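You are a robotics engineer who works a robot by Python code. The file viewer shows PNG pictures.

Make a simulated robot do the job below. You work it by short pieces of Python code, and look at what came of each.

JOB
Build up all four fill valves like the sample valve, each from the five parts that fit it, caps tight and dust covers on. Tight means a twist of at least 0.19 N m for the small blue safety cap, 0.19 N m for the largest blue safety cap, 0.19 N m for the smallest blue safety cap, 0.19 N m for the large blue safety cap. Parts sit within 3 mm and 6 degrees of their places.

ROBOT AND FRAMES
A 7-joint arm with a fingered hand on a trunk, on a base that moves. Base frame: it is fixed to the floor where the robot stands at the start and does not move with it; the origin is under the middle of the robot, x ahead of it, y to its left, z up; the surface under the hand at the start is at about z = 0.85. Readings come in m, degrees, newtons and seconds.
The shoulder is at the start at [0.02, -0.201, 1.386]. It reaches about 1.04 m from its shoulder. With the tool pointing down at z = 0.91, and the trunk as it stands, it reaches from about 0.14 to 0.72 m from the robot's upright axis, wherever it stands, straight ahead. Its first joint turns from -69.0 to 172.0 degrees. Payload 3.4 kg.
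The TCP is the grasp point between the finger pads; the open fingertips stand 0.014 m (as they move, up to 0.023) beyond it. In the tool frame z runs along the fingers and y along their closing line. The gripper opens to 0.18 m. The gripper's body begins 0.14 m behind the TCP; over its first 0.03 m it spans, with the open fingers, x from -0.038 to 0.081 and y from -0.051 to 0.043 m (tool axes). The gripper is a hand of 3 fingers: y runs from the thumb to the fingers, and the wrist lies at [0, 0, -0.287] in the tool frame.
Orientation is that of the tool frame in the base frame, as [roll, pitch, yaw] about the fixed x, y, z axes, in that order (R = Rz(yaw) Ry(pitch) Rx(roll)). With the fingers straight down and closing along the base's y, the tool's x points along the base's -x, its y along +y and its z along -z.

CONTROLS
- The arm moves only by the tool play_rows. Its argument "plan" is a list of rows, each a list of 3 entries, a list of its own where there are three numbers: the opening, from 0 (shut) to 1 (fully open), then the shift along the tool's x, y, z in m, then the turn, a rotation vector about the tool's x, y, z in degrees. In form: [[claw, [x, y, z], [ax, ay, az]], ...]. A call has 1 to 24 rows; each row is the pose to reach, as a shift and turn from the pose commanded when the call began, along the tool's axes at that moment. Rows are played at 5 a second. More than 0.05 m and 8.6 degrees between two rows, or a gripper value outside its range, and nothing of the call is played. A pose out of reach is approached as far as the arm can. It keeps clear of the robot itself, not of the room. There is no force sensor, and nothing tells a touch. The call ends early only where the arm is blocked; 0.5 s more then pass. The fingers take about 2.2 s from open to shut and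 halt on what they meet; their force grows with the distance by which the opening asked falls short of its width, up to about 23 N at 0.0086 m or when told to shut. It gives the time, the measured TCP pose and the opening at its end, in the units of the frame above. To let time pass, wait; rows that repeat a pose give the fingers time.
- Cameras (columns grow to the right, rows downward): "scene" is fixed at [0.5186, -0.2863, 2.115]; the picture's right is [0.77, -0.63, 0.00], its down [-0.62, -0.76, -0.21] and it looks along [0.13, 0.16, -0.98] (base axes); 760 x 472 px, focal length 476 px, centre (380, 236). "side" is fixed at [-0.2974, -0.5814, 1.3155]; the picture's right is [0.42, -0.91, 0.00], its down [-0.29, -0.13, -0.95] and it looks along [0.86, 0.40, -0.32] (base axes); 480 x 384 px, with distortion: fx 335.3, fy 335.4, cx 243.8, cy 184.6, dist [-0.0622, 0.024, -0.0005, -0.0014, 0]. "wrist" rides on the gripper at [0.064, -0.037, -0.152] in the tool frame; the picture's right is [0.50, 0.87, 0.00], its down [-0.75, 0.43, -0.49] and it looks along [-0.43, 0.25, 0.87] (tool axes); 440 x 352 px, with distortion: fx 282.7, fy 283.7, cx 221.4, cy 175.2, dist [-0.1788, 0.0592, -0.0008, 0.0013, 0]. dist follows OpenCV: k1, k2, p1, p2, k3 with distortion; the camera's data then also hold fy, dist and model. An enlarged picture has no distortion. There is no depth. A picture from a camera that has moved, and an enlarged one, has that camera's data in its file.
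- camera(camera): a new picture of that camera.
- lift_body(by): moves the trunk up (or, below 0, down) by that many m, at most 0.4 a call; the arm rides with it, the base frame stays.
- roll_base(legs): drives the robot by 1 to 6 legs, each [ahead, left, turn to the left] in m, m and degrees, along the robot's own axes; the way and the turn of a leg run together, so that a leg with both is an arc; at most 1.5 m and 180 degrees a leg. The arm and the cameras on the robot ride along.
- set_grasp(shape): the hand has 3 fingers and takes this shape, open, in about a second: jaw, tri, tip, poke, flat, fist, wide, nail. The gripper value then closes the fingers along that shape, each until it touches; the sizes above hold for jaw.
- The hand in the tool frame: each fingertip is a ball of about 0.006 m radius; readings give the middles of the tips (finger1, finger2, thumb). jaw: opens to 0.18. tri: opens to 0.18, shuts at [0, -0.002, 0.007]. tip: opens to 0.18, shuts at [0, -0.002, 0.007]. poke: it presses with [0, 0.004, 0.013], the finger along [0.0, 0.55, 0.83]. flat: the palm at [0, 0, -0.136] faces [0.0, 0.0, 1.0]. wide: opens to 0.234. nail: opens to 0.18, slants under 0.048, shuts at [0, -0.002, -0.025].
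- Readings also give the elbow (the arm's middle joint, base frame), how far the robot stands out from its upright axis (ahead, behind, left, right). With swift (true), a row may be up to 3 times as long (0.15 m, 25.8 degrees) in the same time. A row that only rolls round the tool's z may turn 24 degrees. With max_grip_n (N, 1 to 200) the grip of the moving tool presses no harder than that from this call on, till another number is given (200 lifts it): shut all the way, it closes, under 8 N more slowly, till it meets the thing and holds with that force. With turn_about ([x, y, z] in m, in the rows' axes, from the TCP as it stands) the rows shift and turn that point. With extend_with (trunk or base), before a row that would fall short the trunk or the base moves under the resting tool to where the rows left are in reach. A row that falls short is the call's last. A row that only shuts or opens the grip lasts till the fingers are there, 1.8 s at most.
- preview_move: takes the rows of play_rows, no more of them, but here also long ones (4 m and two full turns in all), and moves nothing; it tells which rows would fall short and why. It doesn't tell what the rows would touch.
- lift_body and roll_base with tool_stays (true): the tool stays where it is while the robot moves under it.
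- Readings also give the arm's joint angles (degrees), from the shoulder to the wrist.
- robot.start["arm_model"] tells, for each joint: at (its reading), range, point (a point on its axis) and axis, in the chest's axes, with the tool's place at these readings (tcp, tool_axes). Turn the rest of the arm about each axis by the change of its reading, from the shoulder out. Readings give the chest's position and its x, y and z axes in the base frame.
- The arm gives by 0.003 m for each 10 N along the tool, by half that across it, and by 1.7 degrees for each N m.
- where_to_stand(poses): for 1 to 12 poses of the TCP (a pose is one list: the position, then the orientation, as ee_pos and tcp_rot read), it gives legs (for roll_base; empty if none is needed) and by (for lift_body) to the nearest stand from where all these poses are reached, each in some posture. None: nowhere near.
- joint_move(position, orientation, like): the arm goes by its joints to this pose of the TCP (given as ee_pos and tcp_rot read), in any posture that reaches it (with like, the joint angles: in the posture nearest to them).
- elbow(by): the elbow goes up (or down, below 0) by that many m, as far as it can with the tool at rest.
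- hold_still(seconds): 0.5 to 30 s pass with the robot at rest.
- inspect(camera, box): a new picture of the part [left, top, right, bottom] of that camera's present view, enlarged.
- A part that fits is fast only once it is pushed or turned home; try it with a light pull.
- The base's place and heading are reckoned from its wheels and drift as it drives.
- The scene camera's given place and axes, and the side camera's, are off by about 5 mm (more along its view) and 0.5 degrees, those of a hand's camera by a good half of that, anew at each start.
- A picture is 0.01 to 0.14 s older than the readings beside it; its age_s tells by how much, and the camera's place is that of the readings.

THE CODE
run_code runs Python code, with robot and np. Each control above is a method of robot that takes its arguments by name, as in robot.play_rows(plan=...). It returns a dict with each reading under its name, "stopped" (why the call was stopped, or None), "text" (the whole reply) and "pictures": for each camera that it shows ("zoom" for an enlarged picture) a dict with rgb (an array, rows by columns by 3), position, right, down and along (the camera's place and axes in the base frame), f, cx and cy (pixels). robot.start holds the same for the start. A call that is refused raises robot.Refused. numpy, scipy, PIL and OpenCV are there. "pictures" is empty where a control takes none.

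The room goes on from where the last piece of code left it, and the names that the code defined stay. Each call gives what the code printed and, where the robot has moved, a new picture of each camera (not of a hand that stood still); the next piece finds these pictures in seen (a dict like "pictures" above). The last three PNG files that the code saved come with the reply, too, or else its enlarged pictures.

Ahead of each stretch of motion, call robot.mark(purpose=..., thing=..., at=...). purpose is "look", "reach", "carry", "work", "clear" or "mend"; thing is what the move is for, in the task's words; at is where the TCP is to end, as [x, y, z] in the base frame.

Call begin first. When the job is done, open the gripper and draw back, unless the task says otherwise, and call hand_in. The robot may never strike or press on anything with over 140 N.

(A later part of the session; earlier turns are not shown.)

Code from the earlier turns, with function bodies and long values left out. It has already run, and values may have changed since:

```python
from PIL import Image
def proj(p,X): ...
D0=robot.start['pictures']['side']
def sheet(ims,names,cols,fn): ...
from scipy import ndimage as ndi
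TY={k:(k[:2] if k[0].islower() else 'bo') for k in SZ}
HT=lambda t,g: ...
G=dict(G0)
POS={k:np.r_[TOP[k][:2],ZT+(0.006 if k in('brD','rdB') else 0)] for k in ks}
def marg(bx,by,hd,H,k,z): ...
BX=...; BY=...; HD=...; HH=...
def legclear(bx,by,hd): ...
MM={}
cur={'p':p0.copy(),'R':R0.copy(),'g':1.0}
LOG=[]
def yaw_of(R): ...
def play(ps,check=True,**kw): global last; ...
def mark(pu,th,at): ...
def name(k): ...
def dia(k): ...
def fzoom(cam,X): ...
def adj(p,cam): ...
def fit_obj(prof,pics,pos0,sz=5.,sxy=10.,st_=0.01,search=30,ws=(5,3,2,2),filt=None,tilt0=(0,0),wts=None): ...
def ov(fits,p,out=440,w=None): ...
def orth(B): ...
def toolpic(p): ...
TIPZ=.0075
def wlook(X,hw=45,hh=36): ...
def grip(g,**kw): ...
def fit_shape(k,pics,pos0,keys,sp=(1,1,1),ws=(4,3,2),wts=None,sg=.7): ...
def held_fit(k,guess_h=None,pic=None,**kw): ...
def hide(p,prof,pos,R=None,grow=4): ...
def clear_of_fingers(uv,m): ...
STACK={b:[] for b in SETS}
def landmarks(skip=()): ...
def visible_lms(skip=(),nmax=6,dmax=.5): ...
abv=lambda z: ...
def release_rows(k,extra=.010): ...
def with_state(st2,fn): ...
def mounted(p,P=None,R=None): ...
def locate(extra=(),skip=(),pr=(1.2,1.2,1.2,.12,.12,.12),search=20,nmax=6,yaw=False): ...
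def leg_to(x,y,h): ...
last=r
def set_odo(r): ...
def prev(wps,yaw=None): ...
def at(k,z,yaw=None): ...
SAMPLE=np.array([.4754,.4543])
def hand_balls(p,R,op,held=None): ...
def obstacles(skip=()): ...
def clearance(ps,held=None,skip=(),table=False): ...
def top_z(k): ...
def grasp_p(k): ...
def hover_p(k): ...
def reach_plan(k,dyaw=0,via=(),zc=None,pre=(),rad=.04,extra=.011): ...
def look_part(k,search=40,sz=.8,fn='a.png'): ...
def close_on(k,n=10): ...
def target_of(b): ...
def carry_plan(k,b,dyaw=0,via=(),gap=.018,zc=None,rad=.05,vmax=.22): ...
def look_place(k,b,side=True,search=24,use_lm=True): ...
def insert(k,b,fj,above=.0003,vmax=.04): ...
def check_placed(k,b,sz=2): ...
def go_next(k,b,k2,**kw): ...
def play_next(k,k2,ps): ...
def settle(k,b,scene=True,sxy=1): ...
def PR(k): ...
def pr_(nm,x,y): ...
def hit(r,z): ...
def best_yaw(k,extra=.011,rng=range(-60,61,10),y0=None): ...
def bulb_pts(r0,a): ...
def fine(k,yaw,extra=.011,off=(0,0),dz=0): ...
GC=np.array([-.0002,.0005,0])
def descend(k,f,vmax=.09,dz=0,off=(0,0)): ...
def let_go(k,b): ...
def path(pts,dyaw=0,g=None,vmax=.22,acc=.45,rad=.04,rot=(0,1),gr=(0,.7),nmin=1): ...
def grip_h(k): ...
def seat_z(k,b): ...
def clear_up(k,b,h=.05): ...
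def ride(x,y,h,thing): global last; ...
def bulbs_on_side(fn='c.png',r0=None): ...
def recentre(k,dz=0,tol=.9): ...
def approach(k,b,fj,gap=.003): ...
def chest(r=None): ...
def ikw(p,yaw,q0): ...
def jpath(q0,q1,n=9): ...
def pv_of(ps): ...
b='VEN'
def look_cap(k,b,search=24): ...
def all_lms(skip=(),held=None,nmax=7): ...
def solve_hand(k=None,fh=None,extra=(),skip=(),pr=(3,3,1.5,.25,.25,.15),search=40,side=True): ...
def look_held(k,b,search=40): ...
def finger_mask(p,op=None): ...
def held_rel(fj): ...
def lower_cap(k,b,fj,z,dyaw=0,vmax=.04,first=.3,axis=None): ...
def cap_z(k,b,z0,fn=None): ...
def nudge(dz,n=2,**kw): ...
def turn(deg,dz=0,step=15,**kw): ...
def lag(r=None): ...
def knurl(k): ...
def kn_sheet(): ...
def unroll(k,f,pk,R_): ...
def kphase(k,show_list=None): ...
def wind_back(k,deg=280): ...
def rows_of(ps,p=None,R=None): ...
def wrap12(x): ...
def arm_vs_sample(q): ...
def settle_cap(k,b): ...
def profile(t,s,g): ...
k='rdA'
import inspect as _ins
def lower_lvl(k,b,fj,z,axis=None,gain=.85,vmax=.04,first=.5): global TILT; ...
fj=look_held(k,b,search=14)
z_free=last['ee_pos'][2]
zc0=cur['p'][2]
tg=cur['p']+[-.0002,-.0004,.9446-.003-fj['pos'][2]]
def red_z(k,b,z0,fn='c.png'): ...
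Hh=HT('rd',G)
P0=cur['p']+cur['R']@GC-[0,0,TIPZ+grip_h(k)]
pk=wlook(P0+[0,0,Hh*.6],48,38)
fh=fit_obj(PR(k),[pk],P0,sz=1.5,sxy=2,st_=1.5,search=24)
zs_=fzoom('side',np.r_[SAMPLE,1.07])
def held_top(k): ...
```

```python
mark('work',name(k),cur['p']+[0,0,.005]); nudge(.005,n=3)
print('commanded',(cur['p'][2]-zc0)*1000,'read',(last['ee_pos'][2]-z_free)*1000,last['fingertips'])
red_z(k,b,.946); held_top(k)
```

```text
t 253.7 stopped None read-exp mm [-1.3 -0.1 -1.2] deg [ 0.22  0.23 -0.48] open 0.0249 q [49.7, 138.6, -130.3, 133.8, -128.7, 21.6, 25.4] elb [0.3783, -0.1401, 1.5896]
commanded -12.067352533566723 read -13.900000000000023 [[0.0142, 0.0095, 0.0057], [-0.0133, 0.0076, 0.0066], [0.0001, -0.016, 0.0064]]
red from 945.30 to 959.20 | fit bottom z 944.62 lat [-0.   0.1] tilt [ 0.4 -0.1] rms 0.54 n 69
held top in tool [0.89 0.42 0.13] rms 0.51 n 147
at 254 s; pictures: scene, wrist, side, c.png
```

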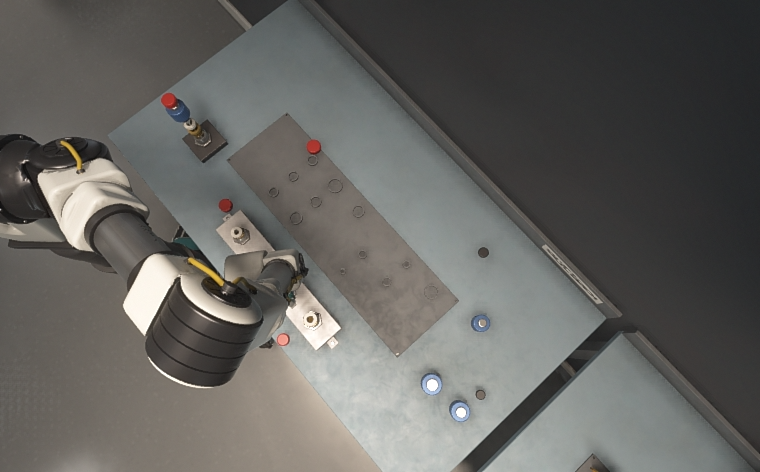

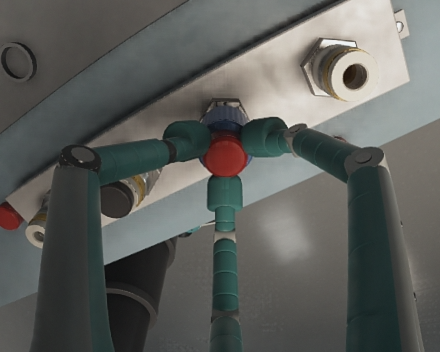

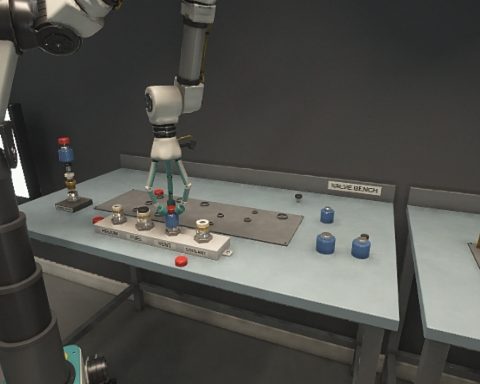

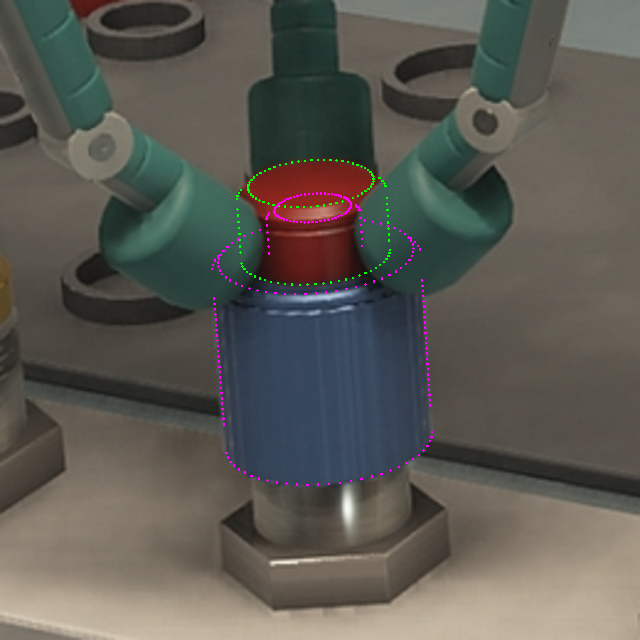

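```python
POS[k]=np.r_[POS['blA'][:2],.9446]; STACK[b].append(k)
print(list(MM.keys()), BX.min(),BX.max(),BY.min(),BY.max(),HD.min(),HD.max(),np.unique(HH))
def shoulder(bx,by,hd):
    c,s=np.cos(np.radians(hd)),np.sin(np.radians(hd)); return bx+.02*c+.2*s,by+.02*s-.2*c
SX,SY=shoulder(BX,BY,HD)
def search(parts,valves,dmin=.33,H=1.43,top=5):
    m=np.min([marg(BX,BY,HD,H,k_,.868) for k_ in parts]+[marg(BX,BY,HD,H,v,z) for v in valves for z in(.935,1.0)],0)
    m=np.minimum(m,np.min([np.hypot(SX-POS[v][0],SY-POS[v][1])-dmin+.03 for v in valves],0))
    m=np.where((legclear(BX,BY,HD)>.06)&(BX<=.15)&(HH==HH.max()),m,-1)
    for i in np.argsort(-m.ravel())[:top]:
        i=np.unravel_index(i,m.shape); print(round(float(m[i]),3),BX[i].round(2),BY[i].round(2),HD[i],'sh',SX[i].round(2),SY[i].round(2),{k_:round(float(np.hypot(SX[i]-POS[k_][0],SY[i]-POS[k_][1])),2) for k_ in list(parts)+list(valves)})
search(['bkD','blB','rdD','bkC','blD','blC'],['HEL','COO','FUE'])
print(); search(['bkD','blB','rdD','bkC','blD','blC','rdC'],['HEL','COO','FUE'])
print(); search(['bkD','blB','bkC','blD','blC'],['HEL','COO','FUE'])
print(); search(['rdD','rdB','rdC'],['HEL','COO','FUE'])
print(); search(['rdB','rdC'],['COO','FUE'])
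```

```text
['brA', 'whD', 'bkB', 'blA', 'rdA', 'brB', 'whA', 'bkD', 'blB', 'rdD', 'brD', 'whB', 'bkC', 'blD', 'rdC', 'brC', 'whC', 'bkA', 'blC', 'rdB'] 0.0 0.2 -0.4 0.45000000000000073 -10 110 [1.32  1.386 1.43 ]
0.06 0.12 -0.34 45 sh 0.28 -0.47 {'bkD': 0.36, 'blB': 0.47, 'rdD': 0.35, 'bkC': 0.62, 'blD': 0.29, 'blC': 0.27, 'HEL': 0.64, 'COO': 0.36, 'FUE': 0.54}
0.056 0.09 -0.38 60 sh 0.27 -0.46 {'bkD': 0.36, 'blB': 0.47, 'rdD': 0.34, 'bkC': 0.63, 'blD': 0.3, 'blC': 0.28, 'HEL': 0.63, 'COO': 0.36, 'FUE': 0.54}
0.056 0.11 -0.35 50 sh 0.28 -0.46 {'bkD': 0.36, 'blB': 0.47, 'rdD': 0.34, 'bkC': 0.62, 'blD': 0.29, 'blC': 0.27, 'HEL': 0.63, 'COO': 0.36, 'FUE': 0.54}
0.055 0.09 -0.36 55 sh 0.27 -0.46 {'bkD': 0.37, 'blB': 0.48, 'rdD': 0.34, 'bkC': 0.63, 'blD': 0.31, 'blC': 0.28, 'HEL': 0.63, 'COO': 0.36, 'FUE': 0.54}
0.055 0.1 -0.35 50 sh 0.27 -0.46 {'bkD': 0.37, 'blB': 0.48, 'rdD': 0.35, 'bkC': 0.63, 'blD': 0.3, 'blC': 0.28, 'HEL': 0.64, 'COO': 0.36, 'FUE': 0.54}

0.017 0.02 -0.29 60 sh 0.2 -0.37 {'bkD': 0.46, 'blB': 0.54, 'rdD': 0.28, 'bkC': 0.67, 'blD': 0.39, 'blC': 0.35, 'rdC': 0.67, 'HEL': 0.57, 'COO': 0.32, 'FUE': 0.48}
0.015 0.07 -0.22 35 sh 0.2 -0.37 {'bkD': 0.46, 'blB': 0.54, 'rdD': 0.28, 'bkC': 0.68, 'blD': 0.4, 'blC': 0.35, 'rdC': 0.67, 'HEL': 0.57, 'COO': 0.32, 'FUE': 0.48}
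0.015 0.01 -0.38 85 sh 0.21 -0.38 {'bkD': 0.45, 'blB': 0.53, 'rdD': 0.28, 'bkC': 0.67, 'blD': 0.38, 'blC': 0.34, 'rdC': 0.67, 'HEL': 0.57, 'COO': 0.32, 'FUE': 0.48}
0.015 0.02 -0.31 65 sh 0.21 -0.38 {'bkD': 0.45, 'blB': 0.53, 'rdD': 0.28, 'bkC': 0.67, 'blD': 0.39, 'blC': 0.34, 'rdC': 0.67, 'HEL': 0.57, 'COO': 0.32, 'FUE': 0.48}
0.015 0.04 -0.26 50 sh 0.21 -0.37 {'bkD': 0.45, 'blB': 0.54, 'rdD': 0.28, 'bkC': 0.67, 'blD': 0.39, 'blC': 0.35, 'rdC': 0.67, 'HEL': 0.57, 'COO': 0.32, 'FUE': 0.48}

0.06 0.12 -0.34 45 sh 0.28 -0.47 {'bkD': 0.36, 'blB': 0.47, 'bkC': 0.62, 'blD': 0.29, 'blC': 0.27, 'HEL': 0.64, 'COO': 0.36, 'FUE': 0.54}
0.056 0.09 -0.38 60 sh 0.27 -0.46 {'bkD': 0.36, 'blB': 0.47, 'bkC': 0.63, 'blD': 0.3, 'blC': 0.28, 'HEL': 0.63, 'COO': 0.36, 'FUE': 0.54}
0.056 0.11 -0.35 50 sh 0.28 -0.46 {'bkD': 0.36, 'blB': 0.47, 'bkC': 0.62, 'blD': 0.29, 'blC': 0.27, 'HEL': 0.63, 'COO': 0.36, 'FUE': 0.54}
0.055 0.09 -0.36 55 sh 0.27 -0.46 {'bkD': 0.37, 'blB': 0.48, 'bkC': 0.63, 'blD': 0.31, 'blC': 0.28, 'HEL': 0.63, 'COO': 0.36, 'FUE': 0.54}
0.055 0.1 -0.35 50 sh 0.27 -0.46 {'bkD': 0.37, 'blB': 0.48, 'bkC': 0.63, 'blD': 0.3, 'blC': 0.28, 'HEL': 0.64, 'COO': 0.36, 'FUE': 0.54}

0.043 0.0 0.45 15 sh 0.07 0.26 {'rdD': 0.46, 'rdB': 0.63, 'rdC': 0.34, 'HEL': 0.34, 'COO': 0.52, 'FUE': 0.39}
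0.041 0.0 0.43 10 sh 0.05 0.24 {'rdD': 0.45, 'rdB': 0.65, 'rdC': 0.36, 'HEL': 0.35, 'COO': 0.52, 'FUE': 0.39}
0.041 0.0 0.42 10 sh 0.05 0.23 {'rdD': 0.44, 'rdB': 0.65, 'rdC': 0.36, 'HEL': 0.35, 'COO': 0.51, 'FUE': 0.39}
0.041 0.0 0.41 10 sh 0.05 0.22 {'rdD': 0.43, 'rdB': 0.65, 'rdC': 0.36, 'HEL': 0.35, 'COO': 0.5, 'FUE': 0.38}
0.04 0.0 0.4 10 sh 0.05 0.21 {'rdD': 0.42, 'rdB': 0.65, 'rdC': 0.36, 'HEL': 0.35, 'COO': 0.49, 'FUE': 0.38}

0.071 0.0 0.44 20 sh 0.09 0.26 {'rdB': 0.61, 'rdC': 0.32, 'COO': 0.51, 'FUE': 0.37}
0.071 0.0 0.45 20 sh 0.09 0.27 {'rdB': 0.62, 'rdC': 0.32, 'COO': 0.52, 'FUE': 0.38}
0.07 0.0 0.45 25 sh 0.1 0.28 {'rdB': 0.6, 'rdC': 0.31, 'COO': 0.51, 'FUE': 0.37}
0.067 0.0 0.43 20 sh 0.09 0.25 {'rdB': 0.61, 'rdC': 0.32, 'COO': 0.5, 'FUE': 0.37}
0.064 0.01 0.42 15 sh 0.08 0.23 {'rdB': 0.62, 'rdC': 0.33, 'COO': 0.49, 'FUE': 0.36}
at 254 s; pictures: none, as the robot has not moved
```

```python
BX2,BY2,HD2=np.meshgrid(np.arange(-.08,.201,.01),np.arange(-.7,.46,.01),np.arange(-30,136,5),indexing='ij')
SX2,SY2=shoulder(BX2,BY2,HD2); DC=np.array([-0.2974,-0.5814])
def sight(v):
    u=POS[v][:2]-DC; u/=np.linalg.norm(u); return (BX2-DC[0])*-u[1]+(BY2-DC[1])*u[0]
def search(parts,valves,dmin=.33,H=1.43,top=4,free=.10,side=0,lc=.06,near={}):
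    m=np.min([marg(BX2,BY2,HD2,H,k_,.868) for k_ in parts]+[marg(BX2,BY2,HD2,H,v,z) for v in valves for z in(.935,1.0)],0)
    m=np.minimum(m,np.min([np.hypot(SX2-POS[v][0],SY2-POS[v][1])-dmin+.03 for v in valves],0))
    ok=(legclear(BX2,BY2,HD2)>lc)&(BX2<=.16)
    for v in valves: ok&=(np.abs(sight(v))>free) if side==0 else (sight(v)*side>free)
    m=np.where(ok,m,-1)
    for i in np.argsort(-m.ravel())[:top]:
        i=np.unravel_index(i,m.shape); print(round(float(m[i]),3),BX2[i].round(2),BY2[i].round(2),HD2[i],'sh',SX2[i].round(2),SY2[i].round(2),'leg',legclear(BX2[i],BY2[i],HD2[i]).round(2),{k_:round(float(np.hypot(SX2[i]-POS[k_][0],SY2[i]-POS[k_][1])),2) for k_ in list(parts)+list(valves)})
    print()
P6=['bkD','blB','rdD','bkC','blD','blC']; V3=['HEL','COO','FUE']
search(P6,V3,side=-1); search(P6,V3,side=1,dmin=.24); search(P6+['rdB','rdC'],V3,side=1,dmin=.22)
search(['bkD','blB','blD','blC'],V3,side=1,dmin=.28)
search(['bkD','blB','blC','rdB','rdD'],['HEL','FUE'],side=1,dmin=.3)
search(['bkC','blD','rdC'],['COO'],side=1,dmin=.28)
search(['bkC','blD'],['COO'],side=1,dmin=.28)
Image.fromarray(D0['rgb']).resize((960,768)).save('a.png')
```

```text
0.031 0.04 -0.49 90 sh 0.24 -0.47 leg 0.06 {'bkD': 0.39, 'blB': 0.51, 'rdD': 0.36, 'bkC': 0.66, 'blD': 0.33, 'blC': 0.31, 'HEL': 0.65, 'COO': 0.38, 'FUE': 0.56}
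0.028 0.04 -0.5 90 sh 0.24 -0.48 leg 0.06 {'bkD': 0.39, 'blB': 0.51, 'rdD': 0.37, 'bkC': 0.66, 'blD': 0.33, 'blC': 0.31, 'HEL': 0.66, 'COO': 0.39, 'FUE': 0.57}
0.026 0.04 -0.49 85 sh 0.24 -0.49 leg 0.06 {'bkD': 0.39, 'blB': 0.51, 'rdD': 0.37, 'bkC': 0.66, 'blD': 0.32, 'blC': 0.31, 'HEL': 0.67, 'COO': 0.39, 'FUE': 0.57}
0.025 0.04 -0.51 90 sh 0.24 -0.49 leg 0.06 {'bkD': 0.39, 'blB': 0.51, 'rdD': 0.38, 'bkC': 0.67, 'blD': 0.32, 'blC': 0.31, 'HEL': 0.67, 'COO': 0.39, 'FUE': 0.57}

0.009 0.06 -0.05 35 sh 0.19 -0.2 leg 0.33 {'bkD': 0.55, 'blB': 0.59, 'rdD': 0.15, 'bkC': 0.68, 'blD': 0.5, 'blC': 0.43, 'HEL': 0.42, 'COO': 0.23, 'FUE': 0.34}
0.006 0.06 -0.04 35 sh 0.19 -0.19 leg 0.32 {'bkD': 0.56, 'blB': 0.59, 'rdD': 0.15, 'bkC': 0.68, 'blD': 0.51, 'blC': 0.44, 'HEL': 0.41, 'COO': 0.23, 'FUE': 0.33}
0.006 0.05 -0.06 40 sh 0.19 -0.2 leg 0.32 {'bkD': 0.55, 'blB': 0.59, 'rdD': 0.15, 'bkC': 0.68, 'blD': 0.5, 'blC': 0.43, 'HEL': 0.41, 'COO': 0.23, 'FUE': 0.33}
0.006 0.07 -0.04 30 sh 0.19 -0.2 leg 0.31 {'bkD': 0.55, 'blB': 0.59, 'rdD': 0.16, 'bkC': 0.69, 'blD': 0.5, 'blC': 0.43, 'HEL': 0.42, 'COO': 0.23, 'FUE': 0.34}

0.009 0.06 -0.05 35 sh 0.19 -0.2 leg 0.33 {'bkD': 0.55, 'blB': 0.59, 'rdD': 0.15, 'bkC': 0.68, 'blD': 0.5, 'blC': 0.43, 'rdB': 0.68, 'rdC': 0.52, 'HEL': 0.42, 'COO': 0.23, 'FUE': 0.34}
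0.006 0.06 -0.04 35 sh 0.19 -0.19 leg 0.32 {'bkD': 0.56, 'blB': 0.59, 'rdD': 0.15, 'bkC': 0.68, 'blD': 0.51, 'blC': 0.44, 'rdB': 0.68, 'rdC': 0.51, 'HEL': 0.41, 'COO': 0.23, 'FUE': 0.33}
0.006 0.05 -0.06 40 sh 0.19 -0.2 leg 0.32 {'bkD': 0.55, 'blB': 0.59, 'rdD': 0.15, 'bkC': 0.68, 'blD': 0.5, 'blC': 0.43, 'rdB': 0.68, 'rdC': 0.52, 'HEL': 0.41, 'COO': 0.23, 'FUE': 0.33}
0.006 0.07 -0.04 30 sh 0.19 -0.2 leg 0.31 {'bkD': 0.55, 'blB': 0.59, 'rdD': 0.16, 'bkC': 0.69, 'blD': 0.5, 'blC': 0.43, 'rdB': 0.69, 'rdC': 0.52, 'HEL': 0.42, 'COO': 0.23, 'FUE': 0.34}

0.058 -0.0 -0.11 35 sh 0.13 -0.26 leg 0.32 {'bkD': 0.57, 'blB': 0.63, 'blD': 0.51, 'blC': 0.45, 'HEL': 0.5, 'COO': 0.31, 'FUE': 0.42}
0.057 -0.03 -0.15 45 sh 0.13 -0.28 leg 0.3 {'bkD': 0.57, 'blB': 0.63, 'blD': 0.51, 'blC': 0.45, 'HEL': 0.51, 'COO': 0.32, 'FUE': 0.44}
0.057 -0.02 -0.14 45 sh 0.14 -0.27 leg 0.3 {'bkD': 0.56, 'blB': 0.62, 'blD': 0.5, 'blC': 0.45, 'HEL': 0.5, 'COO': 0.31, 'FUE': 0.42}
0.056 -0.04 -0.16 50 sh 0.13 -0.27 leg 0.3 {'bkD': 0.57, 'blB': 0.63, 'blD': 0.51, 'blC': 0.46, 'HEL': 0.51, 'COO': 0.32, 'FUE': 0.43}

0.034 -0.01 -0.03 55 sh 0.17 -0.13 leg 0.34 {'bkD': 0.62, 'blB': 0.64, 'blC': 0.5, 'rdB': 0.66, 'rdD': 0.16, 'HEL': 0.37, 'FUE': 0.3}
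0.033 0.03 0.03 35 sh 0.16 -0.12 leg 0.28 {'bkD': 0.63, 'blB': 0.65, 'blC': 0.5, 'rdB': 0.66, 'rdD': 0.16, 'HEL': 0.37, 'FUE': 0.3}
0.033 0.12 0.08 5 sh 0.16 -0.12 leg 0.24 {'bkD': 0.63, 'blB': 0.65, 'blC': 0.51, 'rdB': 0.66, 'rdD': 0.16, 'HEL': 0.37, 'FUE': 0.3}
0.033 0.01 0.0 45 sh 0.17 -0.13 leg 0.36 {'bkD': 0.62, 'blB': 0.64, 'blC': 0.5, 'rdB': 0.66, 'rdD': 0.16, 'HEL': 0.37, 'FUE': 0.3}

0.038 0.07 -0.23 45 sh 0.23 -0.36 leg 0.18 {'bkC': 0.65, 'blD': 0.38, 'rdC': 0.65, 'COO': 0.29}
0.036 0.08 -0.21 40 sh 0.22 -0.35 leg 0.19 {'bkC': 0.65, 'blD': 0.39, 'rdC': 0.64, 'COO': 0.29}
0.036 0.09 -0.2 35 sh 0.22 -0.35 leg 0.19 {'bkC': 0.65, 'blD': 0.39, 'rdC': 0.65, 'COO': 0.29}
0.035 0.1 -0.21 35 sh 0.23 -0.36 leg 0.18 {'bkC': 0.64, 'blD': 0.37, 'rdC': 0.65, 'COO': 0.29}

0.041 0.1 -0.21 35 sh 0.23 -0.36 leg 0.18 {'bkC': 0.64, 'blD': 0.37, 'COO': 0.29}
0.041 0.14 -0.18 20 sh 0.23 -0.36 leg 0.18 {'bkC': 0.65, 'blD': 0.38, 'COO': 0.29}
0.041 0.11 -0.2 30 sh 0.23 -0.36 leg 0.18 {'bkC': 0.65, 'blD': 0.38, 'COO': 0.29}
0.04 0.13 -0.19 25 sh 0.23 -0.36 leg 0.18 {'bkC': 0.64, 'blD': 0.37, 'COO': 0.29}
at 254 s; pictures: a.png
```

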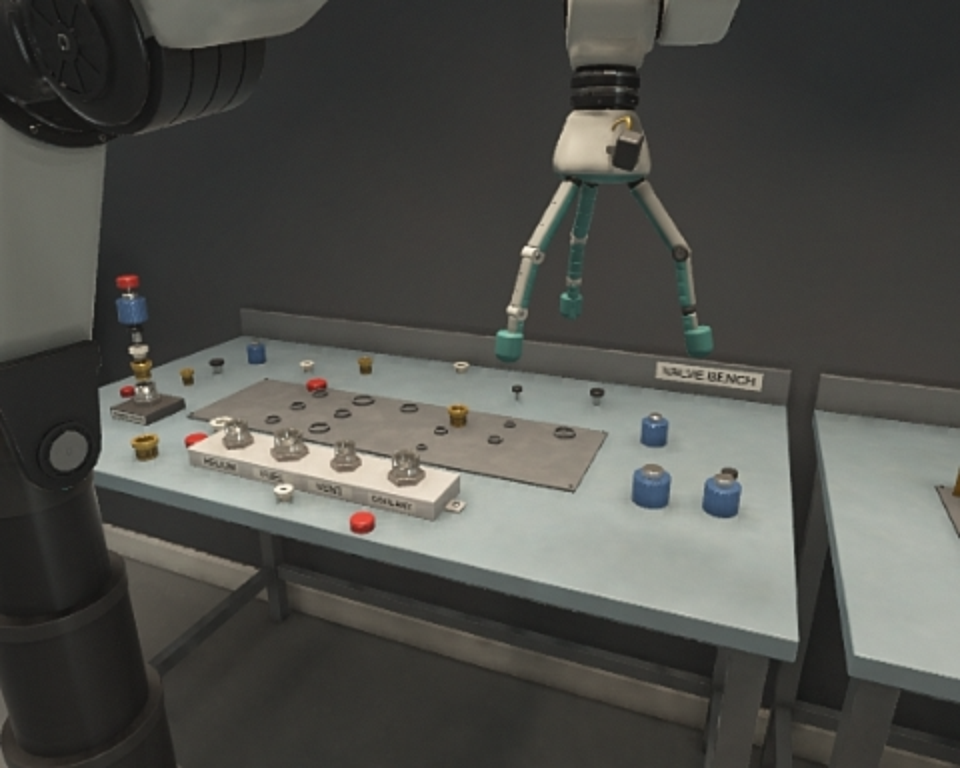

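```python
cur['p'][2]=.9446+HT('rd',G)+.0001+.0018
pre=release_rows(k,.012)[0]; tg=cur['p']+[0,0,.055]; TILT=np.zeros(3)
ps=pre+with_state({'g':pre[0][2]},lambda:path([tg],vmax=.15,rot=(.4,1)))
mark('clear',name(k),tg); play(ps)
red_z(k,b,.9446)
set_odo(last)
print(legclear(.03,.03,35))
r=ride(.03,.03,35,name('bkD'))
```

```text
t 256.2 stopped None read-exp mm [ 0.2 -0.3 -1.2] deg [ 0.13  0.34 -0.38] open 0.038 q [30.5, 140.1, -120.8, 136.7, -118.0, 10.2, 20.5] elb [0.4161, -0.0877, 1.6564]
red from 945.30 to 959.70 | fit bottom z 944.67 lat [0.03 0.14] tilt [ 0.2 -0.4] rms 0.41 n 145
stand [ 0.129  0.306 51.191] odo [-0.006  -0.0002  0.    ] -0.81
0.2821835548791391
leg [ -0.262  -0.134 -16.191] hand to [ 0.202 -0.376  1.016]
t 258.7 stopped None read-exp mm [0.  0.  0.3] deg [ 0.28  0.41 -0.2 ] open 0.038 q [30.4, 140.0, -120.7, 136.7, -117.9, 10.1, 20.5] elb [0.1974, -0.4242, 1.6573]
[0.0418, 0.0367, 35.0] vs plan [-1.5  4.4  0.3]
at 259 s; pictures: scene, wrist, side, c.png
```

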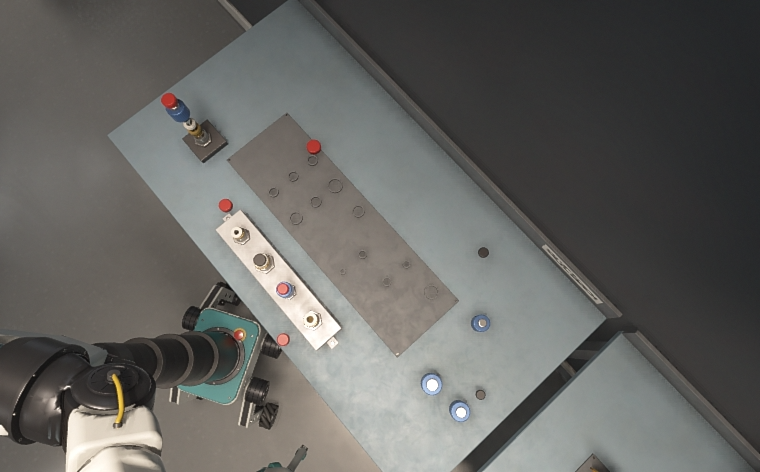

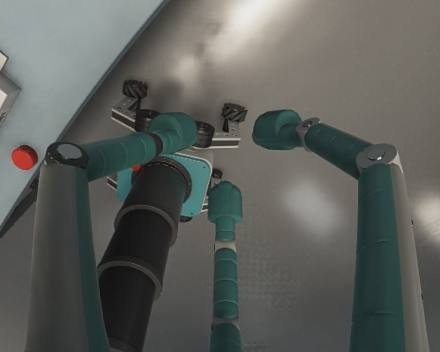

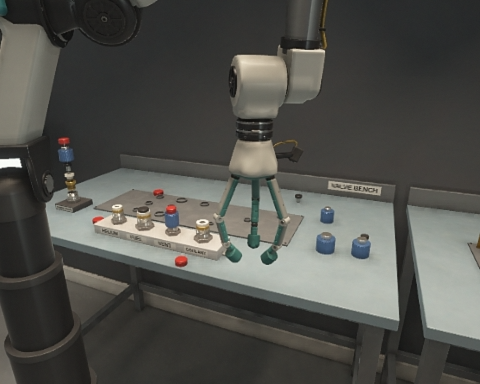

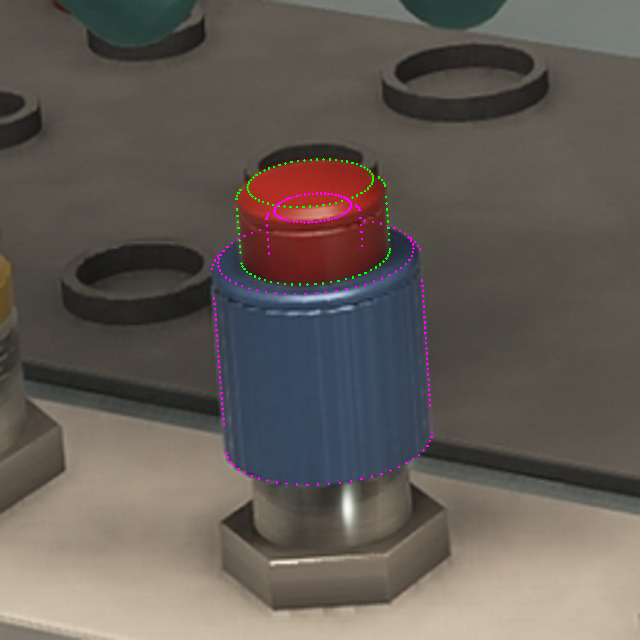

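```python
k='bkD'; b='HEL'
print(yaw_of(cur['R']))
best_yaw(k,rng=range(-50,31,10))
for y in (255,265,275,285): print(y,fine(k,y))
hv=np.r_[POS[k][:2],.945]
ps=path([[.45,-.45,1.01],np.r_[hv[:2],.975],hv],dyaw=270-yaw_of(cur['R'])%360,g=(dia(k)+.011)/.18,rad=[.08,.03],rot=(.1,.9))
print(len(ps),clearance(ps)[1],pv_of(ps))
```

```text
-71.1085534545514
-50 blD 1 blC 58 blB 110 | -40 blD 8 blC 51 blB 117 | -30 blD 15 blC 45 blB 124 | -20 blD 19 blC 42 blB 117 | -10 blD 12 blC 41 blB 109 | 0 blD 6 blC 42 blB 103 | 10 blD -1 blC 45 blB 98 | 20 blD -6 blC 50 blB 95 | 30 blD -9 blC 56 blB 95 | 
255 bkD 5.7 table 13.2 blD 13.3 blC 54.3
265 bkD 5.7 table 13.2 blD 19.8 blC 51.6
275 bkD 5.7 table 13.2 blD 16.2 blC 50.3
285 bkD 5.7 blD 9.7 table 13.2 blC 50.4
14 blD 38 bkD 50 blC 62 every row is in reach
at 259 s; pictures: scene, wrist, side
```

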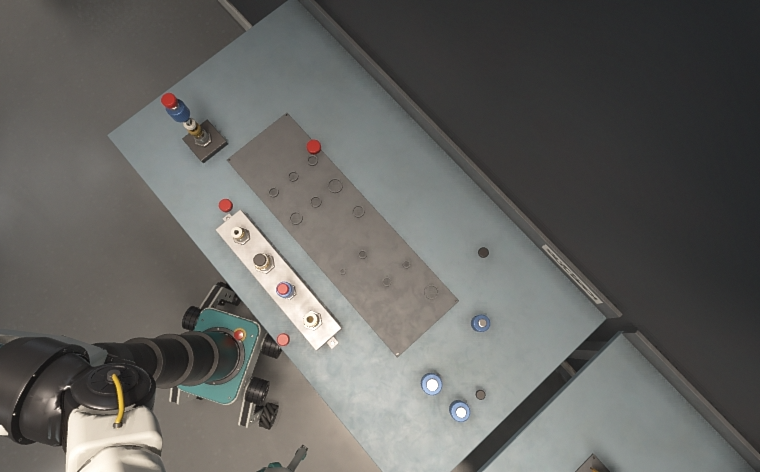

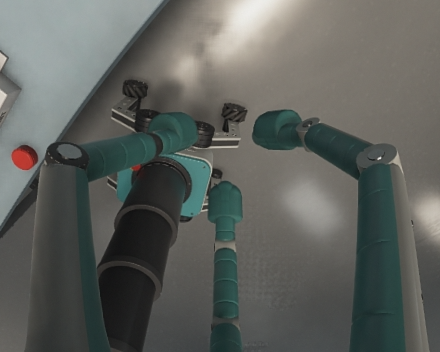

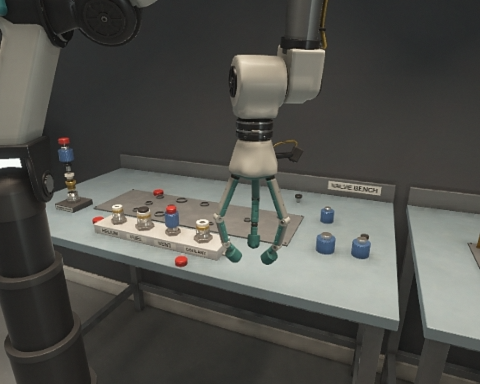

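```python
hv=np.r_[POS[k][:2],.93]
ps=path([[.45,-.46,1.0],np.r_[hv[:2],.965],hv],dyaw=268-yaw_of(cur['R'])%360,g=(dia(k)+.011)/.18,rad=[.08,.03],rot=(.1,.9))
print(len(ps),clearance(ps)[1])
mark('reach',name(k),hv); play(ps)
ims=locate(extra=[(wlook(np.r_[POS[k][:2],top_z(k)-.008],50,40),PR(k),POS[k])],skip=[k],pr=(8,8,1.5,.15,.15,1),yaw=True,search=70)
sheet(ims,['']*len(ims),7,'b.png')
```

```text
14 blD 28 bkD 36 blC 54
t 262.1 stopped None read-exp mm [ 2.3  0.2 -4.5] deg [ 0.21  0.39 -0.21] open 0.0341 q [-64.3, 118.1, -34.5, 63.7, -162.5, -39.6, 136.0] elb [0.5036, -0.3103, 1.4742]
[0.6]
landmarks [] hand shift mm [-1.73 -2.72 -3.59] deg [-0.12  0.23 -0.43]
at 262 s; pictures: scene, wrist, side, b.png
```

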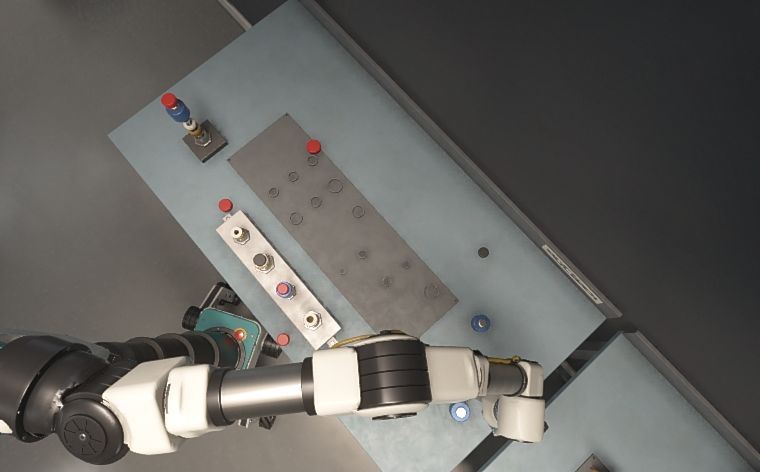

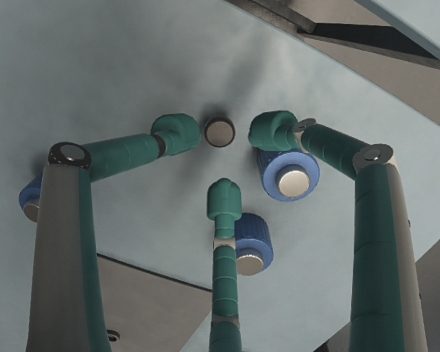

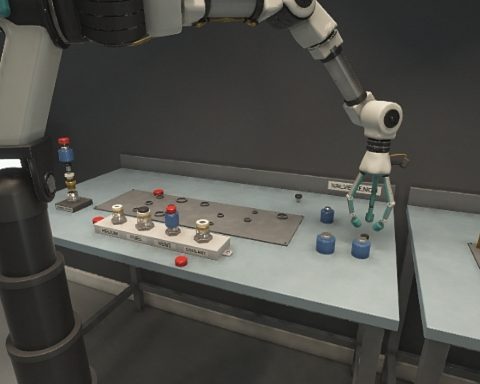

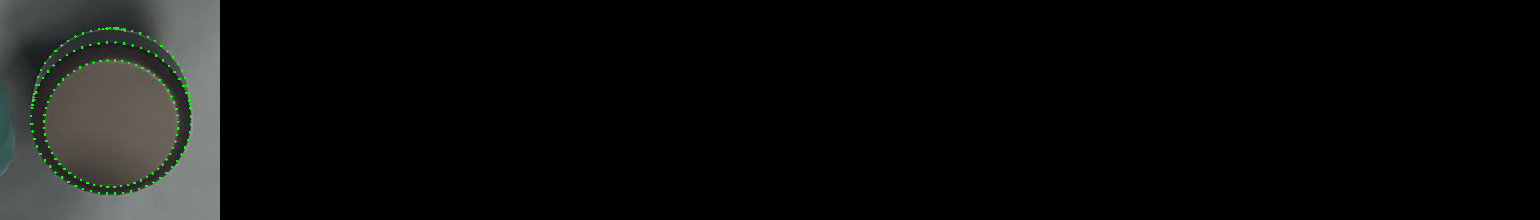

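```python
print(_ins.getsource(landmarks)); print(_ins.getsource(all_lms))
print([j['range'] for j in robot.start['arm_model']['joints']] if 'joints' in robot.start['arm_model'] else robot.start['arm_model'])
ex=[]
for a,hw in ((k,45),('blD',60),('blC',60)):
    p_=wlook(np.r_[POS[a][:2],top_z(a)-.012],hw,hw*.8); p_['_teal']=p_['_teal']|finger_mask(p_); ex.append((p_,PR(a),POS[a]))
ims=locate(extra=ex,skip=[k],pr=(3,3,1.5,.2,.2,1),yaw=True,search=24)
sheet(ims,['']*len(ims),3,'b.png'); print(cur['p'],yaw_of(cur['R']),last['text'])
```

```text
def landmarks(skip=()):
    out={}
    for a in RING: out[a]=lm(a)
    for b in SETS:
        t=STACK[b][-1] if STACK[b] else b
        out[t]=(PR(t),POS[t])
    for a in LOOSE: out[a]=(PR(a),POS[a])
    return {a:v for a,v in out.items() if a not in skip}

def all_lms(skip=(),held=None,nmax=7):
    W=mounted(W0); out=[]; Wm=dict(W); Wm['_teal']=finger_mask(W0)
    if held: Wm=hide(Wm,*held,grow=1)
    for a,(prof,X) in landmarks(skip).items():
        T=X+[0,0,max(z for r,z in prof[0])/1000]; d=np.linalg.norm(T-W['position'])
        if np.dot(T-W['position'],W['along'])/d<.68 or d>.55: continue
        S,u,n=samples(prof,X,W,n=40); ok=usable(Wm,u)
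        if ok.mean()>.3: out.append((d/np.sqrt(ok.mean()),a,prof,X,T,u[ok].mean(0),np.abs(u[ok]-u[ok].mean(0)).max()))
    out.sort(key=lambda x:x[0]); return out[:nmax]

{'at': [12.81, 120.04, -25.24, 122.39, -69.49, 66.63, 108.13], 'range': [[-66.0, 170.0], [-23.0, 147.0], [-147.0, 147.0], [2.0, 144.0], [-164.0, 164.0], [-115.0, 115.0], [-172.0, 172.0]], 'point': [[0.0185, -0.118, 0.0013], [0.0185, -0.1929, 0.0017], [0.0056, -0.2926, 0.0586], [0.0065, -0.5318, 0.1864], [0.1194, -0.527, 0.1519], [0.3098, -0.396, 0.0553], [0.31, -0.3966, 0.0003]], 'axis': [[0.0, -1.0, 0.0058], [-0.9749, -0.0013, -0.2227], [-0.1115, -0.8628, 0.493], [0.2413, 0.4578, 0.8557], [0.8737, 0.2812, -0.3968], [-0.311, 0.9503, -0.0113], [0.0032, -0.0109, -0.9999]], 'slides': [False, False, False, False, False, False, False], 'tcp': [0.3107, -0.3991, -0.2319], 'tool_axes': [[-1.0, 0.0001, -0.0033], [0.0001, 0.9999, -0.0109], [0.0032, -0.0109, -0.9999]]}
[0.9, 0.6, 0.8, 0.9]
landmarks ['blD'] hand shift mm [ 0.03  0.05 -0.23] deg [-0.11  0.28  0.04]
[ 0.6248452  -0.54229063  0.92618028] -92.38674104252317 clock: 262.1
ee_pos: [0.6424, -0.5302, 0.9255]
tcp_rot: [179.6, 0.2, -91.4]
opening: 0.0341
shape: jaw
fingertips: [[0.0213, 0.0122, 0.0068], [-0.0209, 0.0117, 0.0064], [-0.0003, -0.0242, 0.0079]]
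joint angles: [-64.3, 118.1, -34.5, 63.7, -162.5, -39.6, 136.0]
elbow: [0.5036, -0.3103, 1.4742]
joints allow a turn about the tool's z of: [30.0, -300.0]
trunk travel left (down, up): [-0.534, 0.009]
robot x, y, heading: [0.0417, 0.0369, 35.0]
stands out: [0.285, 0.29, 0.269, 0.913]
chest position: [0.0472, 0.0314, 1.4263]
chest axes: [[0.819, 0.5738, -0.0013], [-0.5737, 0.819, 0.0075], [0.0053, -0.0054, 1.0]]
at 262 s; pictures: b.png
```

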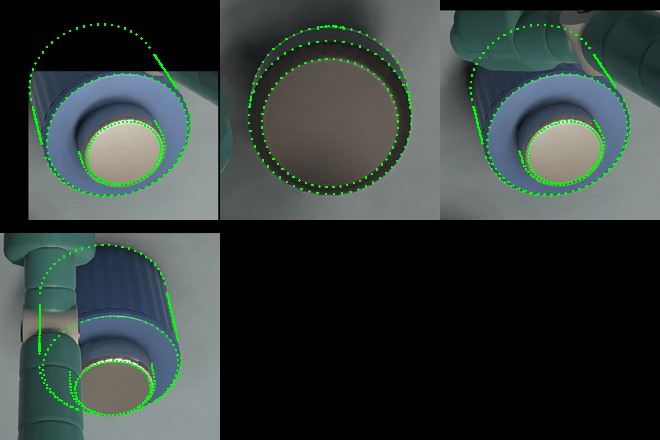

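```python
set_odo(last)
gp=grasp_p(k); print(gp)
print(prev([(*gp[:2],.905),tuple(gp)]))
H=POS['HEL']
for via in ([(.6,-.4),(.55,-.2),(.5,0)],[(.55,-.4),(.48,-.2),(.44,0)],[(.68,-.4),(.68,-.2),(.58,.05)]):
  for y1 in (305,185):
    wp=[(*gp[:2],.905),tuple(gp),(*gp[:2],.95)]+[(*v,1.0,268+(y1-268)*(i+1)/4) for i,v in enumerate(via)]+[(*H[:2],1.0,y1),(*H[:2],.945,y1)]
    print(via,y1,prev(wp)[:260].replace('\n',' | '))
```

```text
stand [ 0.033  0.033 34.313] odo [-0.0074 -0.      0.    ] -1.09
[ 0.62655027 -0.53961456  0.8814135 ]
would fall short: row 1, 2 (row 1: joint 1, 5 at its end (1 is at the shoulder); short by 0.018 m and 0.0 degrees; another posture of the arm reaches the last pose; with extend_with the robot looks for a place from which the rows are in reach)
[(0.6, -0.4), (0.55, -0.2), (0.5, 0)] 305 would fall short: row 1, 2, 3, 5, 6, 7, 8 (row 1: joint 1, 5 at its end (1 is at the shoulder); short by 0.018 m and 0.0 degrees; another posture of the arm reaches the last pose; with extend_with the robot looks for a place from which the rows are in reach)
[(0.6, -0.4), (0.55, -0.2), (0.5, 0)] 185 would fall short: row 1, 2, 3, 5, 6, 7, 8 (row 1: joint 1, 5 at its end (1 is at the shoulder); short by 0.018 m and 0.0 degrees; another posture of the arm reaches the last pose; with extend_with the robot looks for a place from which the rows are in reach)
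[(0.55, -0.4), (0.48, -0.2), (0.44, 0)] 305 would fall short: row 1, 2, 3, 5, 6, 7, 8 (row 1: joint 1, 5 at its end (1 is at the shoulder); short by 0.018 m and 0.0 degrees; another posture of the arm reaches the last pose; with extend_with the robot looks for a place from which the rows are in reach)
[(0.55, -0.4), (0.48, -0.2), (0.44, 0)] 185 would fall short: row 1, 2, 3, 5, 6, 7, 8 (row 1: joint 1, 5 at its end (1 is at the shoulder); short by 0.018 m and 0.0 degrees; another posture of the arm reaches the last pose; with extend_with the robot looks for a place from which the rows are in reach)
[(0.68, -0.4), (0.68, -0.2), (0.58, 0.05)] 305 would fall short: row 1, 2, 3, 5, 6, 7, 8 (row 1: joint 1, 5 at its end (1 is at the shoulder); short by 0.018 m and 0.0 degrees; another posture of the arm reaches the last pose; with extend_with the robot looks for a place from which the rows are in reach)
[(0.68, -0.4), (0.68, -0.2), (0.58, 0.05)] 185 would fall short: row 1, 2, 3, 5, 6, 7, 8 (row 1: joint 1, 5 at its end (1 is at the shoulder); short by 0.018 m and 0.0 degrees; another posture of the arm reaches the last pose; with extend_with the robot looks for a place from which the rows are in reach)
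at 262 s; pictures: scene, wrist, side
```

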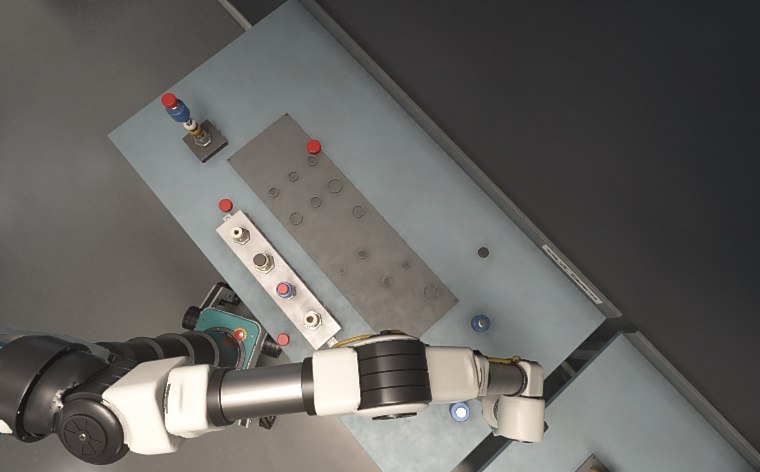

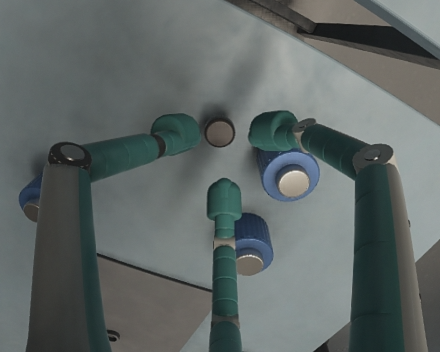

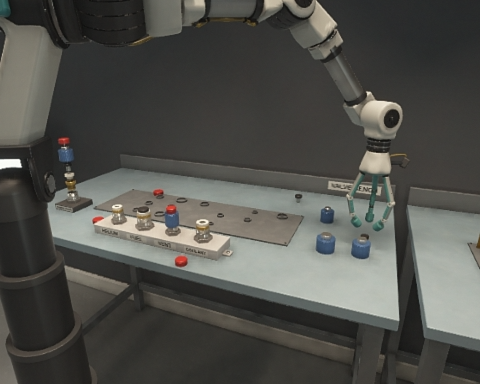

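```python
for c_,r_ in LOG[-60:]:
    pass
qs=[(np.round(c_['p'],2),round(yaw_of(c_['R'])),r_['joint angles']) for c_,r_ in LOG if np.hypot(*(c_['p'][:2]-r_['chest position'][:2]))>.65]
for x in qs[::2]: print(x)
```

```text
(array([ 0.66, -0.09,  1.01]), -55, [79.1, 21.9, -82.8, 57.0, -100.3, 86.9, -0.2])
(array([0.84, 0.23, 0.91]), -55, [57.4, 57.3, -69.4, 44.1, -96.8, 72.5, -15.3])
(array([0.84, 0.23, 0.88]), -55, [55.5, 55.3, -69.4, 41.0, -96.4, 70.1, -16.8])
(array([0.8 , 0.35, 0.87]), -55, [57.4, 48.7, -72.0, 49.3, -101.6, 71.0, -0.9])
(array([0.7 , 0.52, 0.91]), -55, [65.9, 38.9, -82.5, 61.9, -103.3, 74.5, 23.8])
(array([0.7 , 0.52, 0.88]), -55, [63.9, 37.3, -82.7, 58.6, -103.7, 72.0, 22.4])
(array([0.93, 0.04, 0.87]), -142, [53.3, 82.0, -105.8, 45.2, -51.2, 51.6, 52.4])
(array([ 0.82, -0.13,  0.91]), -170, [55.1, 102.2, -121.9, 61.0, -36.5, 42.6, 61.8])
(array([ 0.82, -0.13,  0.88]), -170, [53.0, 98.9, -126.4, 60.2, -27.8, 38.7, 57.1])
(array([0.8 , 0.49, 0.93]), -50, [52.5, 53.9, -60.7, 70.1, -109.5, 80.7, 22.6])
(array([0.8 , 0.49, 0.88]), -50, [49.7, 51.1, -61.5, 65.4, -110.6, 76.0, 21.0])
at 262 s; pictures: none, as the robot has not moved
```

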